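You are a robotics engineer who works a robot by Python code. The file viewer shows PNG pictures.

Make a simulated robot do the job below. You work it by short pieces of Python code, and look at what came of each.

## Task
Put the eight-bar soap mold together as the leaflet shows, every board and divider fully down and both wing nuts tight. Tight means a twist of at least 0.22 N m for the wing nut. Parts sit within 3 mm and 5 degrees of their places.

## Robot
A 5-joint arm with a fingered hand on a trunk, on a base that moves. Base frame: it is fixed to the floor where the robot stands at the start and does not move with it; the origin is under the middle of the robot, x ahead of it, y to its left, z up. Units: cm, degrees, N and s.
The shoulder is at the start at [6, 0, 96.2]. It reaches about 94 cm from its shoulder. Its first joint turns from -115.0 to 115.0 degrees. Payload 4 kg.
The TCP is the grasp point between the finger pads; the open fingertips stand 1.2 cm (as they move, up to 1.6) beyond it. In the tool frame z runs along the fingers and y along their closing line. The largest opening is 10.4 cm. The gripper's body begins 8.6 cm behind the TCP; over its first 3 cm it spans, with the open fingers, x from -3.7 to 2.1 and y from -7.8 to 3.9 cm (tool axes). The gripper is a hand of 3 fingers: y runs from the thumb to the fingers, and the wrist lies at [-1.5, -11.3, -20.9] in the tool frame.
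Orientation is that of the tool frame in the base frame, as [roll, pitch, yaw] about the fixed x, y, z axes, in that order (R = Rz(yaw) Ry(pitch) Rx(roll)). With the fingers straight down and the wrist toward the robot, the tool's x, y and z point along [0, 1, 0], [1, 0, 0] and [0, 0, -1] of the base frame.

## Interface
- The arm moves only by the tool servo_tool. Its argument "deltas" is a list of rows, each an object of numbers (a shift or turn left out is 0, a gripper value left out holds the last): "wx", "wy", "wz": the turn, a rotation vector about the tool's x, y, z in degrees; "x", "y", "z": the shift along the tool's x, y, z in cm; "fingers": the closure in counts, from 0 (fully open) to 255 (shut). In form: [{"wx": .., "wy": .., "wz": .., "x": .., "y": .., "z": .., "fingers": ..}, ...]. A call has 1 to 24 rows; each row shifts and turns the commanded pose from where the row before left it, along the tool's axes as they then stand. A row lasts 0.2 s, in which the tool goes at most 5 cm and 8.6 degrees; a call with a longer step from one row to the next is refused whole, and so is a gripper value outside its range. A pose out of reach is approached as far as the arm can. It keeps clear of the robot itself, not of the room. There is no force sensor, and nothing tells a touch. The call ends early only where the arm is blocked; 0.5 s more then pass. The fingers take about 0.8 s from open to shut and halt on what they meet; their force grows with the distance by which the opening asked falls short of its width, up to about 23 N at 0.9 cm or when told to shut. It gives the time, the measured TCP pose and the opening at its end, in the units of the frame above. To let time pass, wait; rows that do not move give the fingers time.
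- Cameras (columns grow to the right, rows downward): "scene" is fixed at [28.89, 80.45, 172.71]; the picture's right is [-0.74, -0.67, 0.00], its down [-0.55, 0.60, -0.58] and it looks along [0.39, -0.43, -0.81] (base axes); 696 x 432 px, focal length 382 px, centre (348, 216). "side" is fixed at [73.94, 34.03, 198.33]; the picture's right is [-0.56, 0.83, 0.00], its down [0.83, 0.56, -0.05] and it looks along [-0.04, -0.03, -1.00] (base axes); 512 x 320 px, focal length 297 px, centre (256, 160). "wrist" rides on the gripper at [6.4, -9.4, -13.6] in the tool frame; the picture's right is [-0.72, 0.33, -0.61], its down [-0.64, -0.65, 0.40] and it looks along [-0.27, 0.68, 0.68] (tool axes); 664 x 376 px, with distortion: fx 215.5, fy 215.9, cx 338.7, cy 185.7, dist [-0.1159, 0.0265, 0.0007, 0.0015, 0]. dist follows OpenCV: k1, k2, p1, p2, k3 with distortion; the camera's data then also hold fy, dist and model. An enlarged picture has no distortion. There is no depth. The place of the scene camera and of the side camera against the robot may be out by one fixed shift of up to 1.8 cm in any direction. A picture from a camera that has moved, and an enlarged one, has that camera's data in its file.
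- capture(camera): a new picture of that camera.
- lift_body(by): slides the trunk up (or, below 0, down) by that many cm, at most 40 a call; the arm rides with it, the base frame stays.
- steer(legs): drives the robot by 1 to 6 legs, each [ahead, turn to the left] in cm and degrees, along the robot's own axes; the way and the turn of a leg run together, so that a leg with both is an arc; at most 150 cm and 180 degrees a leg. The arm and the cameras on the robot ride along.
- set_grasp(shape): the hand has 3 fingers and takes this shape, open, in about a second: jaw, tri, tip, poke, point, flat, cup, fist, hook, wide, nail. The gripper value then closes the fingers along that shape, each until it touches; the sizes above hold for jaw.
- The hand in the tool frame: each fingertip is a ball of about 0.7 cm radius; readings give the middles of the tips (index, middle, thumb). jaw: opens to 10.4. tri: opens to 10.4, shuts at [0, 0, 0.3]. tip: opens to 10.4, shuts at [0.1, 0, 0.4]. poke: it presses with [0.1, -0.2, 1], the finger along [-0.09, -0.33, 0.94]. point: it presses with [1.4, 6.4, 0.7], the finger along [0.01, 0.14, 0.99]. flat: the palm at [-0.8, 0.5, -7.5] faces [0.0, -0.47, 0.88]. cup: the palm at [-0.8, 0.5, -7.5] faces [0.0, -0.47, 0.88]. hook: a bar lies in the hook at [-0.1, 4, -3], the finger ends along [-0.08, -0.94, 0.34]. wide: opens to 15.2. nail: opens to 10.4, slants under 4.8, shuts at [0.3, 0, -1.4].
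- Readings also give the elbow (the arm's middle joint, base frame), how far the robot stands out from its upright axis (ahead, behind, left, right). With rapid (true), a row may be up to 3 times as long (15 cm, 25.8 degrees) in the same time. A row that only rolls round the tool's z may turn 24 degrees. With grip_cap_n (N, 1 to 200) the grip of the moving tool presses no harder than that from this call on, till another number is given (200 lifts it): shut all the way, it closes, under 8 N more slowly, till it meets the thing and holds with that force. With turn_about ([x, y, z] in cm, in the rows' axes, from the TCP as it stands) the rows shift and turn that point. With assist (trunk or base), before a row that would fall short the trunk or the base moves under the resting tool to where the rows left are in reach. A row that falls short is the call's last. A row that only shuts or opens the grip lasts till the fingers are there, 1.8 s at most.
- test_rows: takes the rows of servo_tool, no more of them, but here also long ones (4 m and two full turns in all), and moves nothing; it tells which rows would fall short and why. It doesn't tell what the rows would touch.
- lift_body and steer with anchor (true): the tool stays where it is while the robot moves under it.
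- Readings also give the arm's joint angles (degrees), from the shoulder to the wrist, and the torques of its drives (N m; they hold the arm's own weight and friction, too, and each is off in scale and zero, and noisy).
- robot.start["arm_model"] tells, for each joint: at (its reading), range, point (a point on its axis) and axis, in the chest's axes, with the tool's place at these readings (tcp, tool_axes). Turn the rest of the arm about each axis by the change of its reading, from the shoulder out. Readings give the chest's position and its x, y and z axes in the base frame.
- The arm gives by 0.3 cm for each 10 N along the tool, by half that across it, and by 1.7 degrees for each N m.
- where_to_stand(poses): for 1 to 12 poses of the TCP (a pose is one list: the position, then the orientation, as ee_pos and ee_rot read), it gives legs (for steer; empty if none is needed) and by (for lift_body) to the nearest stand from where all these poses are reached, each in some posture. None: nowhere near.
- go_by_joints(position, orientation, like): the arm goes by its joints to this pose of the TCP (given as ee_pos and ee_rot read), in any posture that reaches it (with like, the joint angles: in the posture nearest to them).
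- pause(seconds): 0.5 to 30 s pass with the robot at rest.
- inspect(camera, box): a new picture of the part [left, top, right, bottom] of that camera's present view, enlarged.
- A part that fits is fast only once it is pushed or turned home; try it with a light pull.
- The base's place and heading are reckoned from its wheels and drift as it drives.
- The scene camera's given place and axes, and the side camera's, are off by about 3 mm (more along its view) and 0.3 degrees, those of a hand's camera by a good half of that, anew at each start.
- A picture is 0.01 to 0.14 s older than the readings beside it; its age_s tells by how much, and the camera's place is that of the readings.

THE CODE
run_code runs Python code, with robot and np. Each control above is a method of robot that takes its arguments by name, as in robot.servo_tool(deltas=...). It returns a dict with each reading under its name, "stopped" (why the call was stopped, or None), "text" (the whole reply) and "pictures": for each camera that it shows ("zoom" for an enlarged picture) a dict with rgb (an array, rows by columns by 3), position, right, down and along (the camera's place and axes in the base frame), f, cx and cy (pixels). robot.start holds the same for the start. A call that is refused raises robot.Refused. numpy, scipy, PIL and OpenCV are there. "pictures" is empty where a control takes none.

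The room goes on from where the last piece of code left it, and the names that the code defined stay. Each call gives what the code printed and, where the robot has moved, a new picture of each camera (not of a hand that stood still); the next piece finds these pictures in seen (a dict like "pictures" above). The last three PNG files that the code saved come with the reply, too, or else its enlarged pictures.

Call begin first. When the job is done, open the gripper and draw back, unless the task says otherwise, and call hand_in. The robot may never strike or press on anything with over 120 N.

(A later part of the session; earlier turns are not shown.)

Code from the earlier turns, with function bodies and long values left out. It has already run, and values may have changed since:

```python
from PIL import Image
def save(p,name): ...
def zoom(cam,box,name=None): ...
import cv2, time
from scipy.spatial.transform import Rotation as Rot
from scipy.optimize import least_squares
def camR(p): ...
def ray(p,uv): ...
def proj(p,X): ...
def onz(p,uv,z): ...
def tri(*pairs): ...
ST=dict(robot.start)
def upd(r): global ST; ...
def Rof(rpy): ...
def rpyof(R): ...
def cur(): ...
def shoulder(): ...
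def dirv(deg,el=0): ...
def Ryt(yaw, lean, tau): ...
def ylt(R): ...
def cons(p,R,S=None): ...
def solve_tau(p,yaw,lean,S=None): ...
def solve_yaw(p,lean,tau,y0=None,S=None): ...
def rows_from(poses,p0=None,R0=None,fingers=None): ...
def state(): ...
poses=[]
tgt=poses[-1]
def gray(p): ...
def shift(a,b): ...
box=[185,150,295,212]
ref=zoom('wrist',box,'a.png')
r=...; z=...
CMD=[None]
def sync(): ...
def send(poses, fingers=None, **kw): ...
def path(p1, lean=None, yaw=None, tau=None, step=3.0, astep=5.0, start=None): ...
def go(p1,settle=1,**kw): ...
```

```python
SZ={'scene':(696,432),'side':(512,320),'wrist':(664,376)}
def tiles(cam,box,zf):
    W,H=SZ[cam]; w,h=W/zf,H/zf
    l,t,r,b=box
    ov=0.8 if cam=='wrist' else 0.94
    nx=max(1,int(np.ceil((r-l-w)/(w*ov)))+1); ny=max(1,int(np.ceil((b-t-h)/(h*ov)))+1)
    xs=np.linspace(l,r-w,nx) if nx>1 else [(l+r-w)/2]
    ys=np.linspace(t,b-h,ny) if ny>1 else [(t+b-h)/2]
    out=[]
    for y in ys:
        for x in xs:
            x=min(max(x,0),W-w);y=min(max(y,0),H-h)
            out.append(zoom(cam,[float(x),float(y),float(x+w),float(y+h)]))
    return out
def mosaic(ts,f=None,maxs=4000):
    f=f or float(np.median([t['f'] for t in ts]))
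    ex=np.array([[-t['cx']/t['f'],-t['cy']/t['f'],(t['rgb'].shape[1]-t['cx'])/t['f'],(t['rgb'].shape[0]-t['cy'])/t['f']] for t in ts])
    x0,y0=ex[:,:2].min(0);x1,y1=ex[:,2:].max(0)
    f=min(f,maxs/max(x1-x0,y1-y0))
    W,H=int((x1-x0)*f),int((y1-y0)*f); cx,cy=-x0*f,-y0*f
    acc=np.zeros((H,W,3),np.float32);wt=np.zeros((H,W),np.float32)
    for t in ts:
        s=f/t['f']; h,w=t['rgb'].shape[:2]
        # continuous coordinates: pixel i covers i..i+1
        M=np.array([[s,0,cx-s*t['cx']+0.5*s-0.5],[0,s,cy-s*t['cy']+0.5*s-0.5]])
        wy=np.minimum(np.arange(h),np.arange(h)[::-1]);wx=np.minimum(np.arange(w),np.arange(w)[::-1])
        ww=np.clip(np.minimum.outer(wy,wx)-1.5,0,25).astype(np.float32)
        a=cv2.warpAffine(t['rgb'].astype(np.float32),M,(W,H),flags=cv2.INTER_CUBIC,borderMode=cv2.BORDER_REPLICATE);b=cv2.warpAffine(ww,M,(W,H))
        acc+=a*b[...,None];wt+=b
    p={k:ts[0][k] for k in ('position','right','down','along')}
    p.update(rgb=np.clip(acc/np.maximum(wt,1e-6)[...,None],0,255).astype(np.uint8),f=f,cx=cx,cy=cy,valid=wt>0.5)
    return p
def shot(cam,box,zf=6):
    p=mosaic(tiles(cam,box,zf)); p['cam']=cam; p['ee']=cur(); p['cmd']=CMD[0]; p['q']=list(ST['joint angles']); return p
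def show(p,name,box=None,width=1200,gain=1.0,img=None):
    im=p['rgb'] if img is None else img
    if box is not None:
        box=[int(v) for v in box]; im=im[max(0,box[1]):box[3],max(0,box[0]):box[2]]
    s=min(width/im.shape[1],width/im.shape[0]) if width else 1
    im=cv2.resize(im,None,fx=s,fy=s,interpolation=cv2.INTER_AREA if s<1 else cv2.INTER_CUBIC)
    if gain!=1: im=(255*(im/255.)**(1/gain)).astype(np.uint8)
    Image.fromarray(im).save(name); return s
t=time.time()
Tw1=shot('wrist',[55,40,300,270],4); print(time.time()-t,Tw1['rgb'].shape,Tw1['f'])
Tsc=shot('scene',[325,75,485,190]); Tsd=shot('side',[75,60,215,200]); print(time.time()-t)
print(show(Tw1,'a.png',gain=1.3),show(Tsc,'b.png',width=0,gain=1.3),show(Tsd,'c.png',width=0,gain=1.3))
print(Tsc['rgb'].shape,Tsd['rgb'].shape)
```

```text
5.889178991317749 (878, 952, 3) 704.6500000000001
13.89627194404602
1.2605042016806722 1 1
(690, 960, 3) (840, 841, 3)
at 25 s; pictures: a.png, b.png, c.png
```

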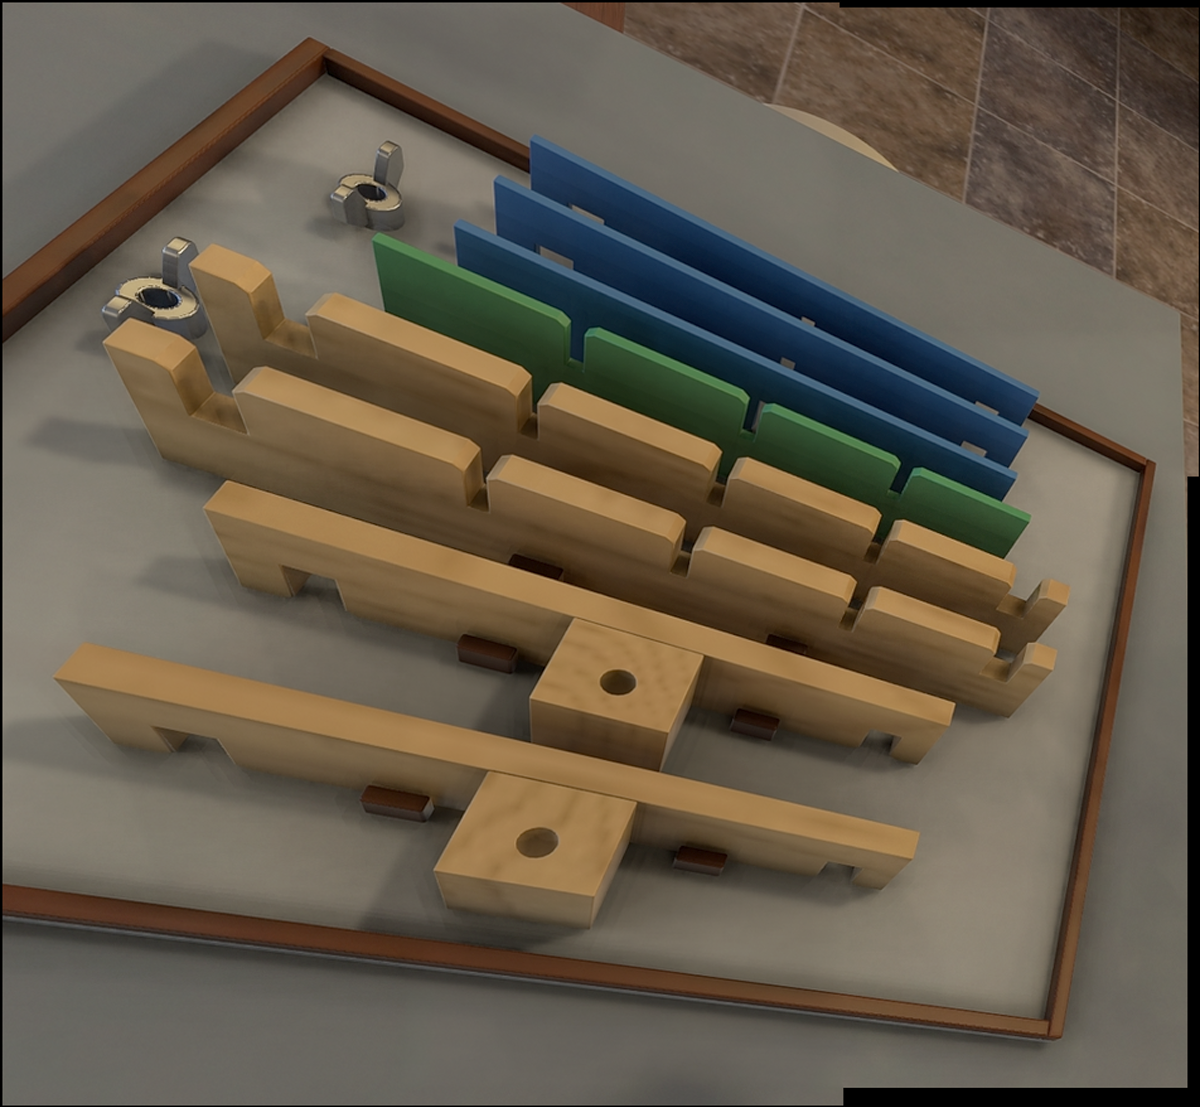

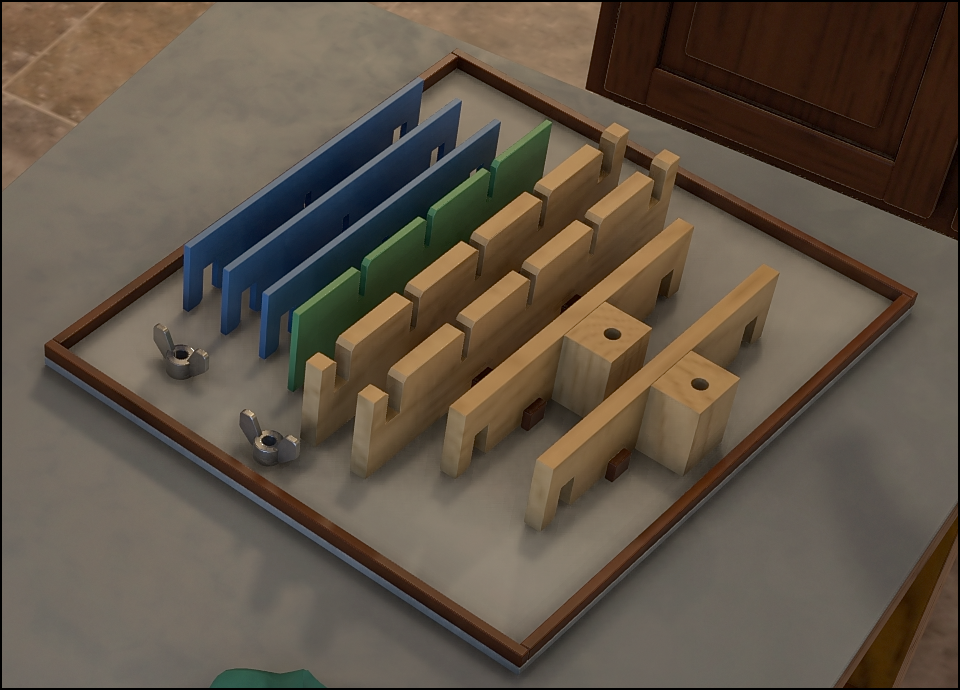

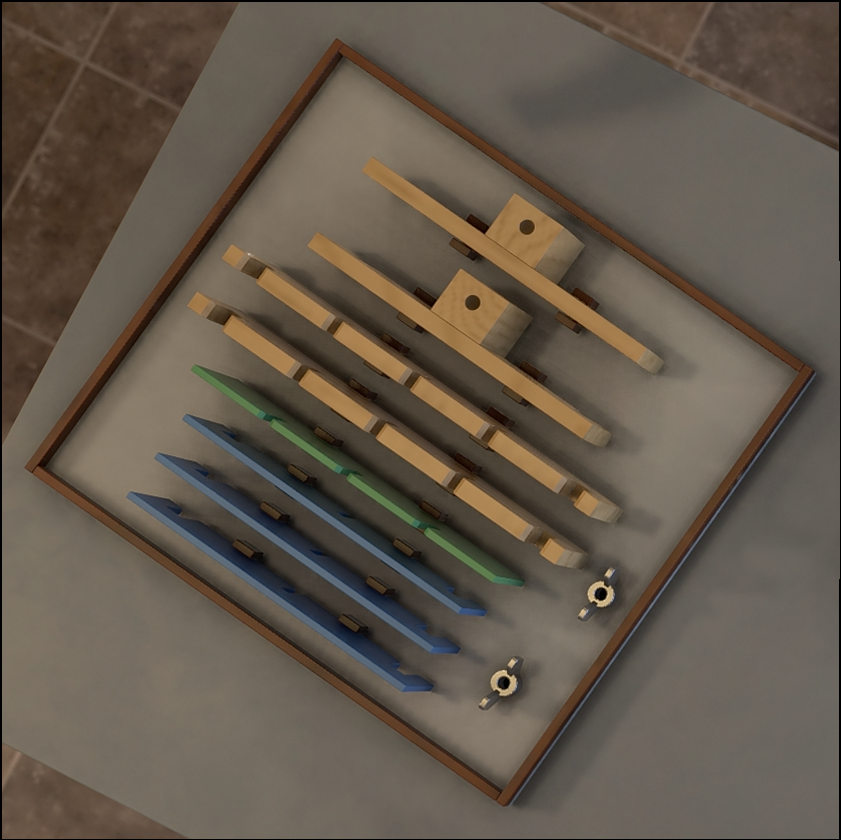

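```python
sW=1.2605042016806722
pts={
'trB':((917,294),(337,39),(1063,1034)),
'trC':((455,51),(26,467),(1156,463)),
'trD':((45,345),(503,803),(310,38)),
'h1':((700,384),(527,227),(537,842)),
'h2':((612,334),(473,302),(617,682)),
'e1_top_near_+y':((554,469),(647,348),(54,679)),
'e1_top_near_-y':((780,273),(372,157),(914,857)),
'e1_top_far_-y':((765,264),(362,170),(920,832)),
'e2_top_near_+y':((464,417),(593,423),(205,508)),
'e2_top_near_-y':((694,227),(317,233),(952,724)),
's1_top_near_+y':((373,402),(587,501),(103,342)),
's1_top_near_-y':((680,157),(232,244),(1053,668)),
's2_top_near_+y':((321,370),(550,548),(191,264)),
's2_top_near_-y':((629,131),(196,291),(1066,600)),
'g_top_near_+y':((297,315),(501,577),(373,240)),
'g_top_near_-y':((552,123),(195,365),(1029,521)),
'b1_+y':((268,296),(464,608),(454,226)),
'b1_-y':((501,122),(187,414),(1016,478)),
'b2_+y':((228,271),(436,646),(494,181)),
'b2_-y':((462,101),(159,452),(1028,436)),
'b3_+y':((189,248),(407,684),(530,141)),
'b3_-y':((423,81),(131,491),(1037,396)),
'blk1_near_+y':((699,412),(562,230),(434,871)),
'blk1_near_-y':((739,378),(516,194),(595,897)),
}
for k,(a,b,c) in pts.items():
    X,e=tri((Tsc,a),(Tsd,b)); X2,e2=tri((Tsc,a),(Tsd,b),(Tw1,np.array(c)/sW)); X3,e3=tri((Tsd,b),(Tw1,np.array(c)/sW))
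    print(k,X,np.round(e,2),X2,np.round(e2,2))
```

```text
trB [ 66.505 -32.643  78.503] [0.43 0.43] [ 66.672 -32.129  79.023] [0.34 0.66 0.5 ]
trC [102.316 -33.168  78.39 ] [0.51 0.51] [102.066 -32.622  78.829] [0.43 0.65 0.29]
trD [102.805   6.456  78.457] [0.47 0.47] [102.713   6.532  78.496] [0.49 0.47 0.15]
h1 [ 70.014 -12.87   82.559] [0.39 0.39] [ 70.09  -12.677  82.859] [0.34 0.48 0.25]
h2 [ 76.085 -12.938  82.572] [0.42 0.42] [ 76.078 -12.725  82.885] [0.39 0.47 0.13]
e1_top_near_+y [72.161 -1.813 82.585] [0.35 0.35] [72.252 -1.846 82.582] [0.31 0.41 0.17]
e1_top_near_-y [ 71.888 -24.014  82.476] [0.38 0.38] [ 71.924 -23.534  83.051] [0.36 0.53 0.3 ]
e1_top_far_-y [ 72.963 -24.039  82.524] [0.38 0.38] [ 72.964 -23.52   83.131] [0.36 0.52 0.27]
e2_top_near_+y [78.266 -1.881 82.5  ] [0.45 0.45] [78.315 -1.884 82.543] [0.43 0.48 0.11]
e2_top_near_-y [ 78.039 -24.149  82.395] [0.38 0.38] [ 77.987 -23.68   82.948] [0.36 0.49 0.2 ]
s1_top_near_+y [82.673  0.763 82.678] [0.46 0.46] [82.324  1.357 83.556] [0.48 0.64 0.29]
s1_top_near_-y [ 81.704 -27.698  83.566] [0.41 0.41] [ 81.566 -27.094  84.173] [0.36 0.56 0.22]
s2_top_near_+y [86.596  0.487 82.455] [0.51 0.51] [86.12   1.237 83.546] [0.53 0.76 0.38]
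s2_top_near_-y [ 85.568 -27.939  83.37 ] [0.44 0.44] [ 85.344 -27.127  84.192] [0.4  0.64 0.28]
g_top_near_+y [89.648 -0.72  83.908] [0.38 0.38] [89.772 -0.963 83.509] [0.43 0.38 0.09]
g_top_near_-y [ 89.5   -25.17   83.496] [0.38 0.38] [ 89.305 -24.682  83.935] [0.33 0.51 0.23]
b1_+y [92.8   -1.943 82.681] [0.37 0.37] [92.804 -1.991 82.551] [0.39 0.35 0.09]
b1_-y [ 92.553 -24.219  82.557] [0.39 0.39] [ 92.364 -23.79   82.947] [0.34 0.5  0.21]
b2_+y [95.852 -1.971 82.781] [0.42 0.42] [95.861 -2.037 82.594] [0.45 0.39 0.13]
b2_-y [ 95.626 -24.271  82.561] [0.42 0.42] [ 95.43  -23.862  82.911] [0.37 0.52 0.23]
b3_+y [98.981 -2.127 82.64 ] [0.46 0.46] [98.925 -2.102 82.553] [0.49 0.45 0.19]
b3_-y [ 98.758 -24.334  82.479] [0.43 0.43] [ 98.515 -23.861  82.864] [0.37 0.56 0.29]
blk1_near_+y [ 68.838 -10.917  82.526] [0.32 0.32] [ 68.875 -10.765  82.751] [0.28 0.38 0.15]
blk1_near_-y [ 68.623 -14.691  82.631] [0.39 0.39] [ 68.723 -14.593  82.8  ] [0.33 0.47 0.24]
at 25 s; pictures: none, as the robot has not moved
```

```python
lib=r'''
from scipy.ndimage import map_coordinates
def T4(R=np.eye(3),t=(0,0,0)):
    M=np.eye(4);M[:3,:3]=R;M[:3,3]=t;return M
def P6(v):  # x,y,z,rx,ry,rz (fixed axes, degrees)
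    return T4(Rof(v[3:6]),v[:3])
def V6(M): return np.r_[M[:3,3],rpyof(M[:3,:3])]
def ap(M,X): return X@M[:3,:3].T+M[:3,3]
def prism(prof,y0,y1):
    E=[];n=len(prof)
    for i in range(n):
        a,b=prof[i],prof[(i+1)%n]
        E+=[[(a[0],y0,a[1]),(b[0],y0,b[1])],[(a[0],y1,a[1]),(b[0],y1,b[1])],[(a[0],y0,a[1]),(a[0],y1,a[1])]]
    return E
def boxE(x0,x1,y0,y1,z0,z1): return prism([(x0,z0),(x1,z0),(x1,z1),(x0,z1)],y0,y1)
def circE(cx,cy,z,r,n=12):
    a=np.arange(n+1)*2*np.pi/n; r=r*(1+(np.pi/n)**2/3)
    return [[(cx+r*np.cos(a[i]),cy+r*np.sin(a[i]),z),(cx+r*np.cos(a[i+1]),cy+r*np.sin(a[i+1]),z)] for i in range(n)]
def board(L,T,H,slots,top):
    # slots: (x,w,depth,chamfer)
    pr=[(-L/2,H),(-L/2,0)];B=[];xp=-L/2
    for x,w,d,c in slots:
        pr+=[(x-w/2-c,0),(x-w/2,c),(x-w/2,d),(x+w/2,d),(x+w/2,c),(x+w/2+c,0)] if c>0 else [(x-w/2,0),(x-w/2,d),(x+w/2,d),(x+w/2,0)]
        B+=[(xp,x-w/2,-T/2,T/2,0,H),(x-w/2,x+w/2,-T/2,T/2,d,H)];xp=x+w/2
    pr+=[(L/2,0),(L/2,H)];B+=[(xp,L/2,-T/2,T/2,0,H)]
    if top:
        pr=[(a,H-b) for a,b in pr];B=[(a,b,c,d,H-f,H-e) for a,b,c,d,e,f in B]
    return prism(pr,-T/2,T/2),B
def model(kind,D):
    if kind=='green': E,B=board(D['gL'],D['gT'],D['gH'],[(k*D['P'],D['gw'],D['gd'],D['gc']) for k in(-1,0,1)],True)
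    if kind=='side': E,B=board(D['sL'],D['sT'],D['sH'],[(-D['E'],D['sew'],D['sed'],D['sc'])]+[(k*D['P'],D['sw'],D['sd'],D['sc']) for k in(-1,0,1)]+[(D['E'],D['sew'],D['sed'],D['sc'])],True)
    if kind=='blue': E,B=board(D['bL'],D['bT'],D['bH'],[(-D['G'],D['bw'],D['bd'],D['bc']),(0,D['bw0'],D['bd'],D['bc']),(D['G'],D['bw'],D['bd'],D['bc'])],False)
    if kind=='end':
        E,B=board(D['eL'],D['eT'],D['eH'],[(-D['G'],D['ew'],D['ed'],D['ec']),(D['G'],D['ew'],D['ed'],D['ec'])],False)
        b=(-D['kw']/2,D['kw']/2,D['eT']/2,D['eT']/2+D['kd'],0,D['eH']);E=E+boxE(*b)+circE(0,D['hy'],D['eH'],D['hr']);B=B+[b]
    if kind=='tray':
        a,b,w,h=D['ta']/2,D['tb']/2,D['tw'],D['th']
        B=[(-a,a,-b,-b+w,0,h),(-a,a,b-w,b,0,h),(-a,-a+w,-b,b,0,h),(a-w,a,-b,b,0,h)]
        E=[]
        for o,z in((0,h),(w,h),(w,0)):
            c=[(-a+o,-b+o,z),(a-o,-b+o,z),(a-o,b-o,z),(-a+o,b-o,z)];E+=[[c[i],c[(i+1)%4]] for i in range(4)]
    if kind=='plate':
        a,b,h=D['pL']/2,D['pW']/2,D['pH'];E=boxE(-a,a,-b,b,-h,0)
        gs=[(-D['G'],D['qL']/2,D['qw']/2),(0,D['rL']/2,D['rw']/2),(D['G'],D['qL']/2,D['qw']/2)];B=[(-a,a,-b,b,-h,-D['qd'])];yp=-b
        for y,l,w in gs:
            E+=boxE(-l,l,y-w,y+w,-D['qd'],0);B+=[(-a,a,yp,y-w,-h,0),(-a,-l,y-w,y+w,-h,0),(l,a,y-w,y+w,-h,0)];yp=y+w
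        B+=[(-a,a,yp,b,-h,0)]
    return np.array(E,float),np.array(B,float)
def occluded(o,X,objs,eps=0.06):
    hit=np.zeros(len(X),bool)
    for M,B in objs:
        Mi=np.linalg.inv(M);ol=ap(Mi,o[None])[0];Xl=ap(Mi,X);d=Xl-ol;n=np.linalg.norm(d,axis=1)
        d=np.where(np.abs(d)<1e-9,1e-9,d)
        lo=B[:,[0,2,4]]+0.002;hi=B[:,[1,3,5]]-0.002
        t0=(lo[None]-ol)/d[:,None];t1=(hi[None]-ol)/d[:,None]
        tn=np.minimum(t0,t1).max(2);tf=np.maximum(t0,t1).min(2)
        hit|=((tn<tf)&(tn>0)&(tn<1-eps/n[:,None])).any(1)
    return hit
def camT(p):
    U,_,Vt=np.linalg.svd(camR(p).T);return T4(U@Vt,p['position'])
def projT(p,C,X):
    c=(X-C[:3,3])@C[:3,:3];z=np.maximum(c[:,2],1e-3)
    return np.stack([p['cx']+p['f']*c[:,0]/z,p['cy']+p['f']*c[:,1]/z],1)
def samples(p,C,objs,D,sp=10,only=None,minlen=5):
    ms={k:model(kind,D) for k,(kind,M) in objs.items()};occ=[(objs[k][1],ms[k][1]) for k in objs]
    out={};H,W=p['rgb'].shape[:2]
    for k,(kind,M) in objs.items():
        if only is not None and k not in only: continue
        E=ms[k][0];A=ap(M,E[:,0]);B=ap(M,E[:,1]);a=projT(p,C,A);b=projT(p,C,B);ln=np.minimum(np.linalg.norm(b-a,axis=1),3000)
        I=[];T=[]
        for i,l in enumerate(ln):
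            if l<minlen: continue
            n=max(1,int(l/sp));I+=[i]*n;T+=list((np.arange(n)+0.5)/n)
        if not I: continue
        I=np.array(I);T=np.array(T);X=A[I]+(B[I]-A[I])*T[:,None];uv=projT(p,C,X)
        tg=projT(p,C,X+1e-3*(B[I]-A[I]))-uv;tg/=np.linalg.norm(tg,axis=1)[:,None]+1e-12
        ok=(uv[:,0]>6)&(uv[:,0]<W-6)&(uv[:,1]>6)&(uv[:,1]<H-6)&(((X-C[:3,3])@C[:3,2])>1)
        if 'valid' in p:
            if 'v2' not in p: p['v2']=cv2.erode(p['valid'].astype(np.uint8),np.ones((13,13),np.uint8))>0
            ok[ok]&=p['v2'][uv[ok,1].astype(int),uv[ok,0].astype(int)]
        if ok.any(): ok[ok]&=~occluded(C[:3,3],X[ok],occ)
        out[k]=dict(I=I[ok],T=T[ok],uv=uv[ok],tg=tg[ok])
    return out
def search(p,s,rad,thr=1.6):
    if 'sm' not in p: p['sm']=cv2.GaussianBlur(np.sqrt(p['rgb'].astype(np.float32)/255)*255,(0,0),0.8)
    uv,tg=s['uv'],s['tg'];n=np.stack([-tg[:,1],tg[:,0]],1)
    if len(uv)==0: return None
    o=np.arange(-rad-1,rad+1.01,0.5);al=np.array([-2,-1,0,1,2.])
    Q=uv[:,None,None]+o[None,:,None,None]*n[:,None,None]+al[None,None,:,None]*tg[:,None,None]-0.5
    V=np.stack([map_coordinates(p['sm'][...,c],[Q[...,1],Q[...,0]],order=1,mode='nearest').mean(2) for c in range(3)],-1)
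    G=np.linalg.norm(V[:,2:]-V[:,:-2],axis=-1)/np.sqrt(3);oo=o[1:-1]
    pk=np.zeros_like(G,bool);pk[:,1:-1]=(G[:,1:-1]>=G[:,2:])&(G[:,1:-1]>G[:,:-2])&(G[:,1:-1]>thr)
    sc=np.where(pk,np.minimum(G,12)**0.7*np.exp(-0.5*(oo/(0.6*rad))**2),0);j=sc.argmax(1);r=np.arange(len(j));ok=sc[r,j]>0
    j=np.clip(j,1,G.shape[1]-2);g0,g1,g2=G[r,j-1],G[r,j],G[r,j+1]
    off=oo[j]+0.5*np.clip(0.5*(g0-g2)/(g0-2*g1+g2-1e-9),-1,1)
    return dict(I=s['I'][ok],T=s['T'][ok],m=(uv+off[:,None]*n)[ok],n=n[ok],w=np.sqrt(np.minimum(g1,8)/8)[ok])
def efit(x0,build,views,prior=None,rads=(10,6,4,2.5),sp=10,verbose=True,only=None):
    # build(x) -> (camera poses, objs, D)
    x=np.array(x0,float)
    for rad in rads:
        Cs,objs,D=build(x);cor=[]
        for vi,(p,C) in enumerate(zip(views,Cs)):
            for k,s in samples(p,C,objs,D,sp,only).items():
                c=search(p,s,rad*p.get('rs',1))
                if c is not None and len(c['I']): cor.append((vi,k,c))
        fs=max(0.5,rad/5)
        def raw(x):
            Cs,objs,D=build(x);ms={};R=[]
            for vi,k,c in cor:
                kind,M=objs[k]
                if kind not in ms: ms[kind]=model(kind,D)[0]
                E=ms[kind][c['I']];X=ap(M,E[:,0]+(E[:,1]-E[:,0])*c['T'][:,None])
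                R.append(((projT(views[vi],Cs[vi],X)-c['m'])*c['n']).sum(1))
            return R
        w0=np.concatenate([c['w']*views[vi].get('wt',1) for vi,k,c in cor])*0.5
        f=lambda x:np.concatenate(raw(x))
        pf=(lambda x:np.zeros(0)) if prior is None else prior
        r=f(x);pr=pf(x);J=np.zeros((len(r),len(x)));Jp=np.zeros((len(pr),len(x)))
        for i in range(len(x)):
            xx=x.copy();xx[i]+=1e-3;J[:,i]=(f(xx)-r)/1e-3;Jp[:,i]=(pf(xx)-pr)/1e-3
        dx=np.zeros(len(x))
        for it in range(15):
            e=r+J@dx;s=fs*(3 if it<4 else 1);w=w0**2/(1+(e/s)**2)
            Hs=J.T@(J*w[:,None])+Jp.T@Jp+1e-6*np.eye(len(x));dx=-np.linalg.solve(Hs,J.T@(w*r)+Jp.T@pr)
        x=x+dx
    R=raw(x);e=np.concatenate(R)
    info=dict(sd=np.sqrt(np.diag(np.linalg.inv(Hs))),per={(vi,k):(len(r),round(float(np.median(np.abs(r))),2)) for (vi,k,c),r in zip(cor,R)},cor=cor)
    if verbose: print('n',len(e),'med',np.round(np.median(np.abs(e)),3),'in1px',np.round(np.mean(np.abs(e)<1),2))
    return x,info
def overlay(p,C,objs,D,name,box=None,width=1200,gain=1.3,sp=7,only=None):
    im=p['rgb'];x0=y0=0
    if box is not None:
        box=[int(v) for v in box];x0,y0=max(0,box[0]),max(0,box[1]);im=im[y0:box[3],x0:box[2]]
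    s=min(width/im.shape[1],width/im.shape[0])
    im=cv2.resize(im,None,fx=s,fy=s,interpolation=cv2.INTER_AREA if s<1 else cv2.INTER_CUBIC);im=(255*(im/255.)**(1/gain)).astype(np.uint8)
    for k,q in samples(p,C,objs,D,sp/s,only,minlen=2).items():
        for u in (q['uv']-[x0,y0])*s-0.5: cv2.circle(im,(int(u[0]*16),int(u[1]*16)),14,(255,0,255),-1,cv2.LINE_AA,4)
    Image.fromarray(im).save(name);return s
def corr(C,v):  # shift and small turn (world axes) of a camera about its own place
    return T4(Rot.from_rotvec(v[3:6],degrees=True).as_matrix()@C[:3,:3],C[:3,3]+v[:3])
'''
exec(lib)
# point-based first fit of the three cameras
keys=[k for k in pts if not k.startswith('s1_top_near_+') and not k.startswith('s2_top_near_+')]
Vs=[Tsc,Tsd,Tw1];X0=np.array([tri((Tsc,pts[k][0]),(Tsd,pts[k][1]),(Tw1,np.array(pts[k][2])/sW))[0] for k in keys])
obs=[np.array([pts[k][i] for k in keys],float)/(sW if i==2 else 1) for i in range(3)]
def res(x):
    sh=x[:3];X=x[21:].reshape(-1,3);R=[sh/1.0]
    for i in range(3):
        v=x[3+6*i:9+6*i].copy();R+=[v[:3]/(0.3 if i<2 else 0.2),v[3:]/0.25]
        if i<2:v[:3]+=sh
        R.append(((projT(Vs[i],corr(camT(Vs[i]),v),X)-obs[i])/1.5).ravel())
    return np.concatenate(R)
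o=least_squares(res,np.r_[np.zeros(21),X0.ravel()],loss='soft_l1');print(o.x[:21],np.abs(o.fun).max())
XP=dict(zip(keys,o.x[21:].reshape(-1,3)))
for k in XP: print(k,XP[k])
cam0=o.x[:21].copy()
```

```text
[ 0.463  0.079 -0.837 -0.02  -0.039 -0.213 -0.162  0.103  0.071  0.059  0.046  0.126  0.212 -0.126  0.12  -0.017 -0.003  0.026  0.146  0.062 -0.282] 2.666170671718646
trB [ 67.163 -32.309  77.791]
trC [102.92  -32.83   77.608]
trD [103.29    6.848  77.824]
h1 [ 70.578 -12.484  81.909]
h2 [ 76.635 -12.555  81.893]
e1_top_near_+y [72.712 -1.513 81.85 ]
e1_top_near_-y [ 72.495 -23.615  81.823]
e1_top_far_-y [ 73.544 -23.598  81.904]
e2_top_near_+y [78.851 -1.562 81.763]
e2_top_near_-y [ 78.643 -23.786  81.699]
s1_top_near_-y [ 82.286 -27.287  82.883]
s2_top_near_-y [ 86.089 -27.293  82.959]
g_top_near_+y [90.411 -0.745 82.715]
g_top_near_-y [ 90.066 -24.783  82.768]
b1_+y [93.416 -1.738 81.764]
b1_-y [ 93.134 -23.863  81.809]
b2_+y [96.494 -1.794 81.799]
b2_-y [ 96.214 -23.929  81.795]
b3_+y [99.558 -1.85  81.776]
b3_-y [ 99.314 -23.922  81.773]
blk1_near_+y [ 69.28  -10.509  81.918]
blk1_near_-y [ 69.202 -14.454  81.792]
at 25 s; pictures: none, as the robot has not moved
```

```python
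WC=robot.start['pictures']['wrist']
def wrist_pix(X,C=None):
    if C is None:
        p,R=cur(); C=T4(R,p)@HE
    c=(X-C[:3,3])@C[:3,:3]; c=c[c[:,2]>1]; x,y=c[:,0]/c[:,2],c[:,1]/c[:,2]; r2=np.minimum(x*x+y*y,5)
    k=1-0.1159*r2+0.0265*r2*r2
    return np.stack([338.7+215.5*x*k,185.7+215.9*y*k],1)
HE=np.linalg.inv(T4(Rof(Tw1['ee'][1]) if False else Tw1['ee'][1],Tw1['ee'][0]))@camT(Tw1); print(HE)
def wbox(X,m=8,lim=(15,0,520,376)):
    u=wrist_pix(np.array(X,float)); return [max(lim[0],u[:,0].min()-m),max(lim[1],u[:,1].min()-m),min(lim[2],u[:,0].max()+m),min(lim[3],u[:,1].max()+m)]
trayX=np.array([[67,7,78],[67,-32,78],[103,-33,78],[103,7,78],[85,7,78],[67,-12,78]])
TW=[Tw1]
for p,l in [([74,-24,96],0),([66,-12,93],0),([72,-8,100],-12)]:
    go(p,lean=l,tau=0,settle=2); TW.append(shot('wrist',wbox(trayX),3)); state()
for i in range(3): show(TW[i+1],'abc'[i]+'.png',gain=1.3)
```

```text
[[ -0.718  -0.642  -0.267   6.215]
 [  0.327  -0.651   0.685  -9.577]
 [ -0.614   0.405   0.678 -13.401]
 [  0.      0.      0.      1.   ]]
t 26.9 p [ 73.96 -23.98  95.84] ylt [-20.7  -0.5   0. ] grip 10.38 q [20.7, 41.5, 0.0, 58.1, 0.0, 43.8, 0.0] base [0.07, -0.3, 0.1] chestz 96.17
t 28.5 p [ 65.65 -12.04  92.93] ylt [-12.999  -0.3     0.2  ] grip 10.38 q [12.8, 22.1, 0.0, 94.3, 0.0, 26.9, 0.3] base [0.07, -0.3, 0.1] chestz 96.16
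t 30.0 p [71.92 -8.14 99.72] ylt [ -8.044 -12.4    -0.205] grip 10.36 q [8.4, 39.0, 0.0, 53.2, 0.0, 63.3, -0.4] base [0.07, -0.3, 0.1] chestz 96.16
at 30 s; pictures: scene, wrist, side, a.png, b.png, c.png
```

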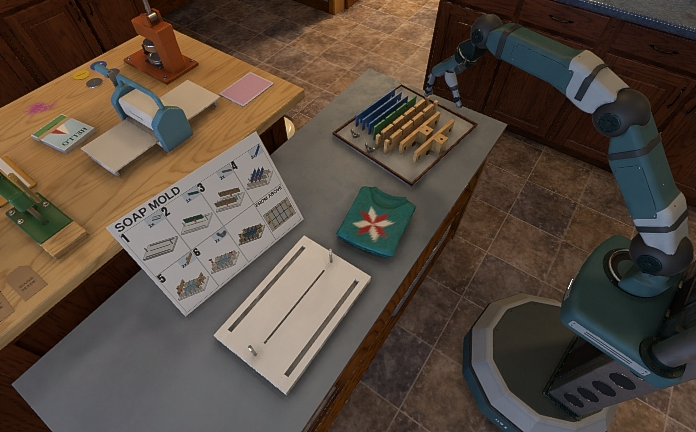

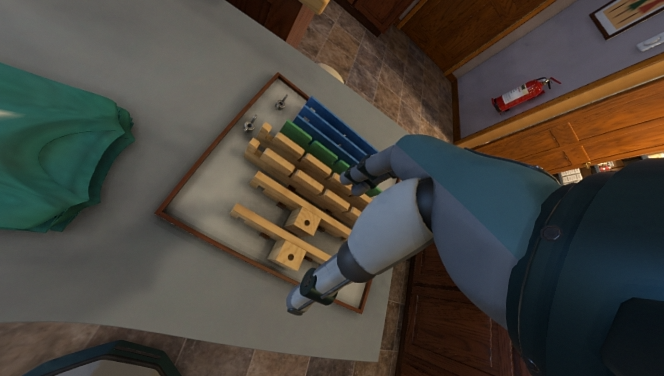

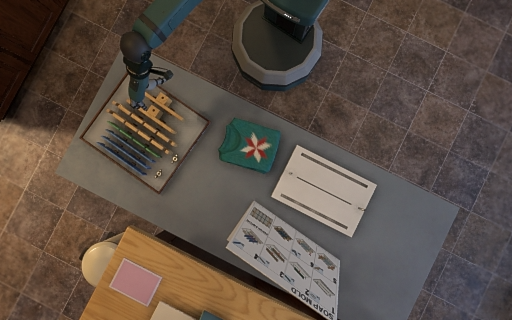

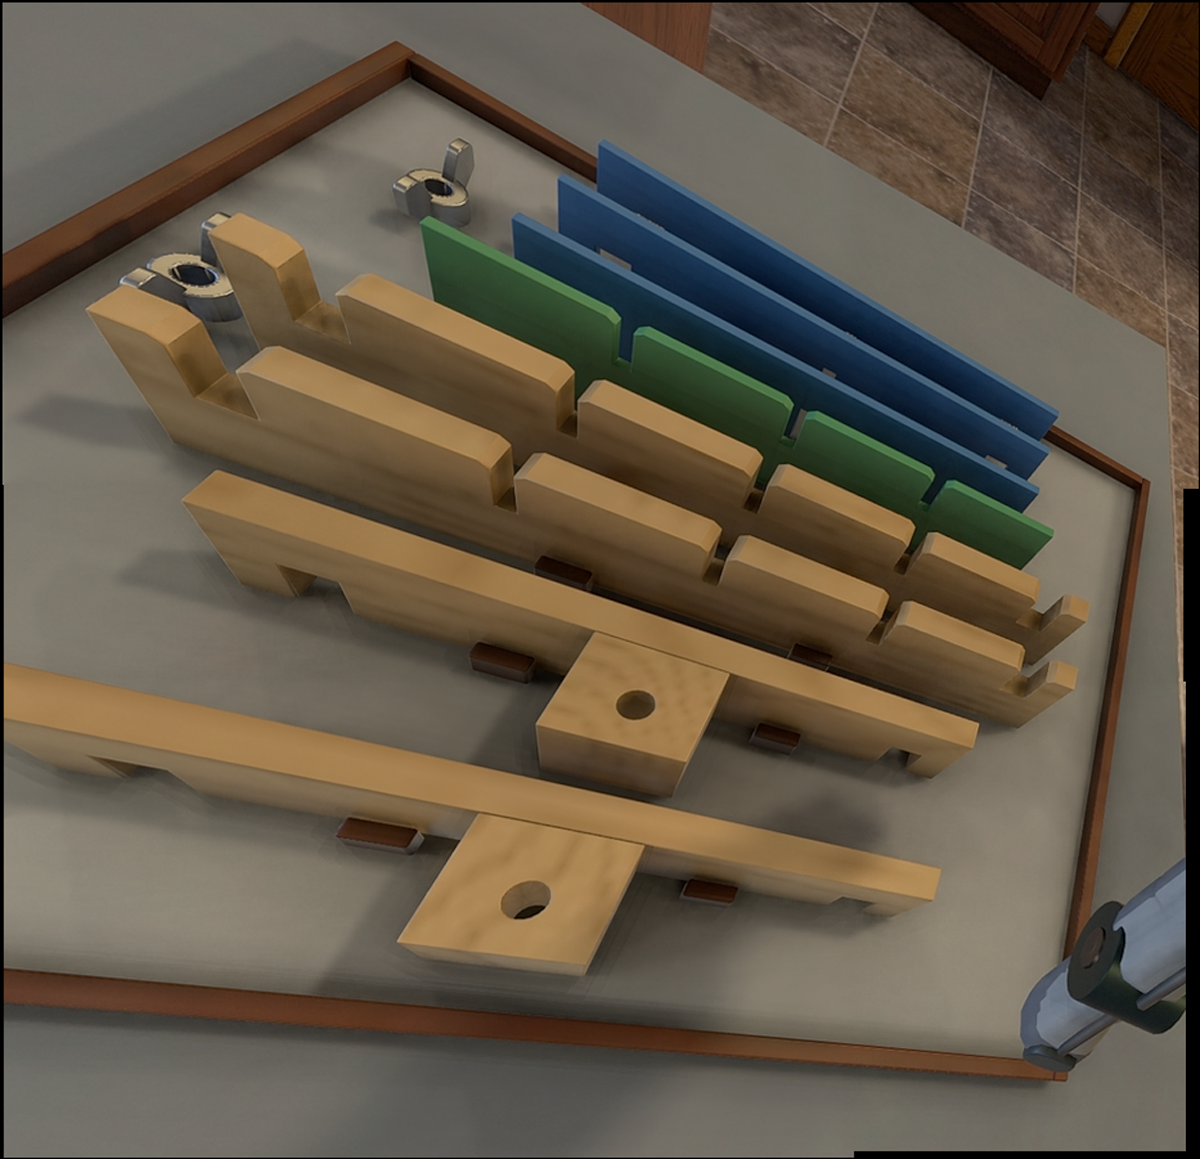

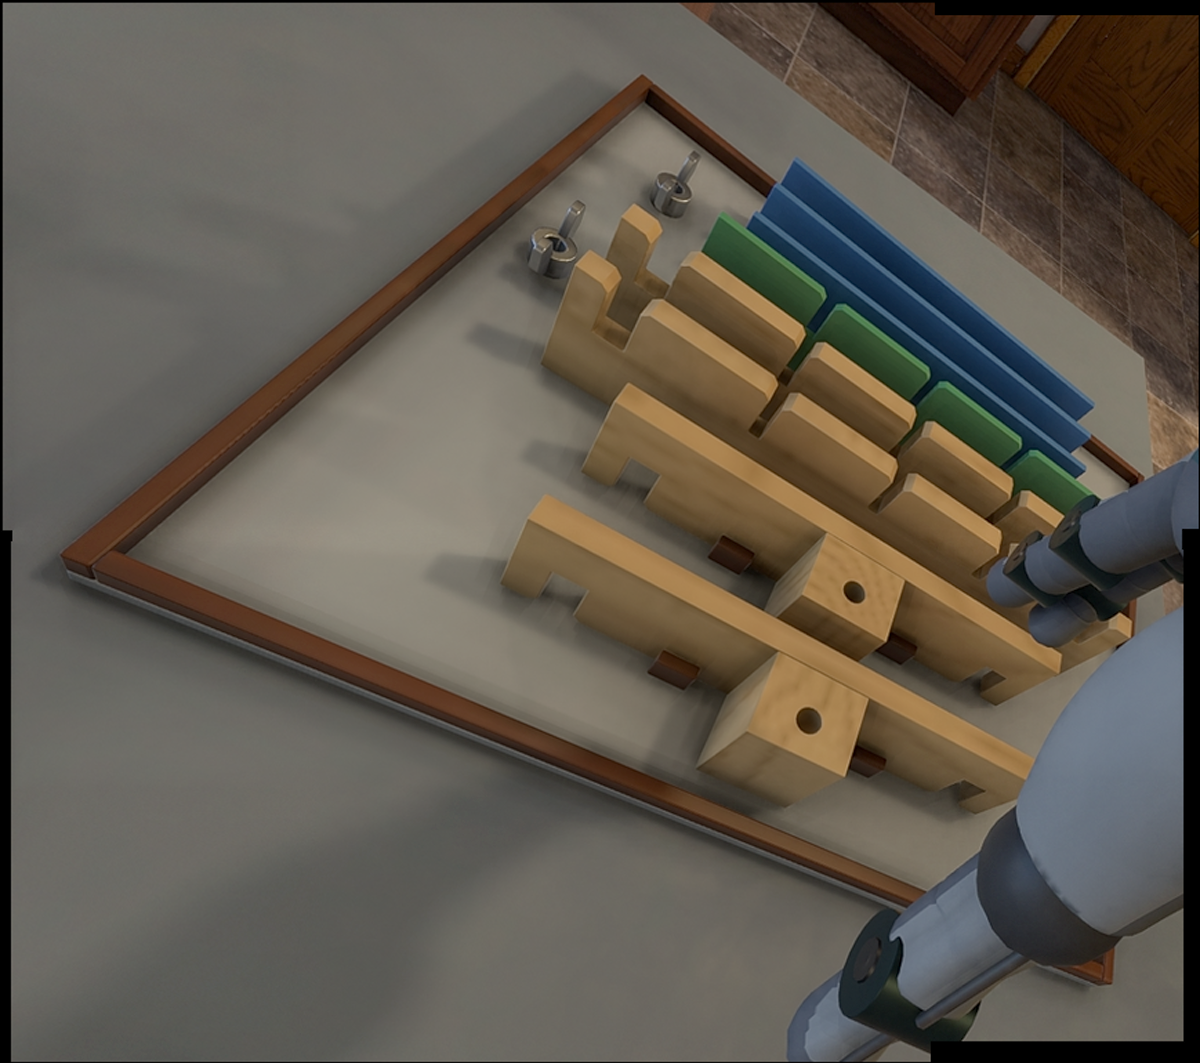

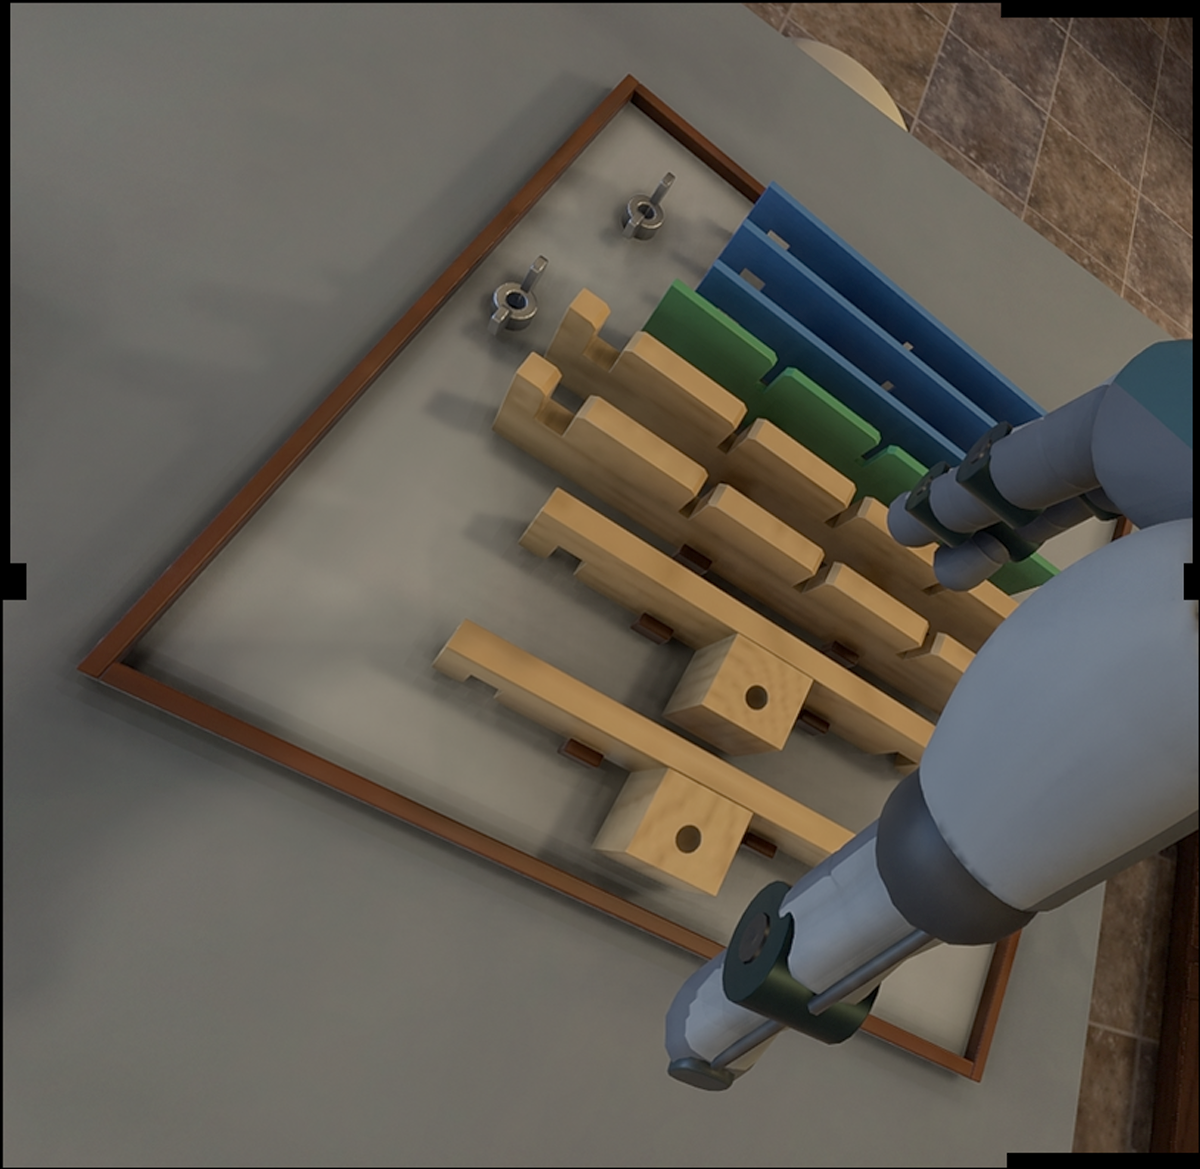

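```python
plateX=np.array([[78.8,44.5,78.6],[56,41.5,78.6],[51.2,76.8,78.6],[74.2,79.7,78.6],[53.5,59,78],[67,45,86],[63,75.6,86]])
go([58,15,102],lean=0,tau=0)
PW=[]
for p,l in [([64,35,98],0),([55,50,95],0),([46,58,96],-5)]:
    go(p,lean=l,tau=0,settle=2); PW.append(shot('wrist',wbox(plateX),3)); state()
for i in range(3): show(PW[i],'abc'[i]+'.png',gain=1.1)
go([58,15,102],lean=0,tau=0)
Psc=shot('scene',[205,225,385,400]); Psd=shot('side',[265,138,385,243])
for p in TW+PW: print(V6(np.linalg.inv(T4(p['ee'][1],p['ee'][0]))@camT(p)))
```

```text
t 34.6 p [63.84 35.04 97.78] ylt [29.7 -0.1  0.1] grip 10.36 q [-29.9, 31.4, 0.0, 71.7, 0.0, 40.1, 0.2] base [0.07, -0.3, 0.1] chestz 96.16
t 36.4 p [54.82 49.68 95.12] ylt [43.901 -0.4    0.2  ] grip 10.36 q [-44.3, 36.4, 0.0, 68.1, 0.0, 38.9, 0.3] base [0.07, -0.3, 0.1] chestz 96.16
t 37.8 p [45.97 57.92 96.15] ylt [53.918 -5.2    0.201] grip 10.36 q [-54.2, 41.4, 0.0, 56.5, 0.0, 50.2, 0.3] base [0.07, -0.3, 0.1] chestz 96.16
[  6.215  -9.577 -13.401  30.856  37.887 155.52 ]
[  6.161  -9.417 -13.538  30.89   37.865 155.641]
[  6.321  -9.39  -13.369  30.804  37.826 155.636]
[  6.209  -9.372 -13.556  30.847  37.724 155.731]
[  6.249  -9.505 -13.713  30.637  37.829 155.561]
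[  6.36   -9.437 -13.352  30.665  37.925 155.465]
[  6.429  -9.633 -13.42   30.96   37.897 155.591]
at 42 s; pictures: scene, wrist, side, a.png, b.png, c.png
```

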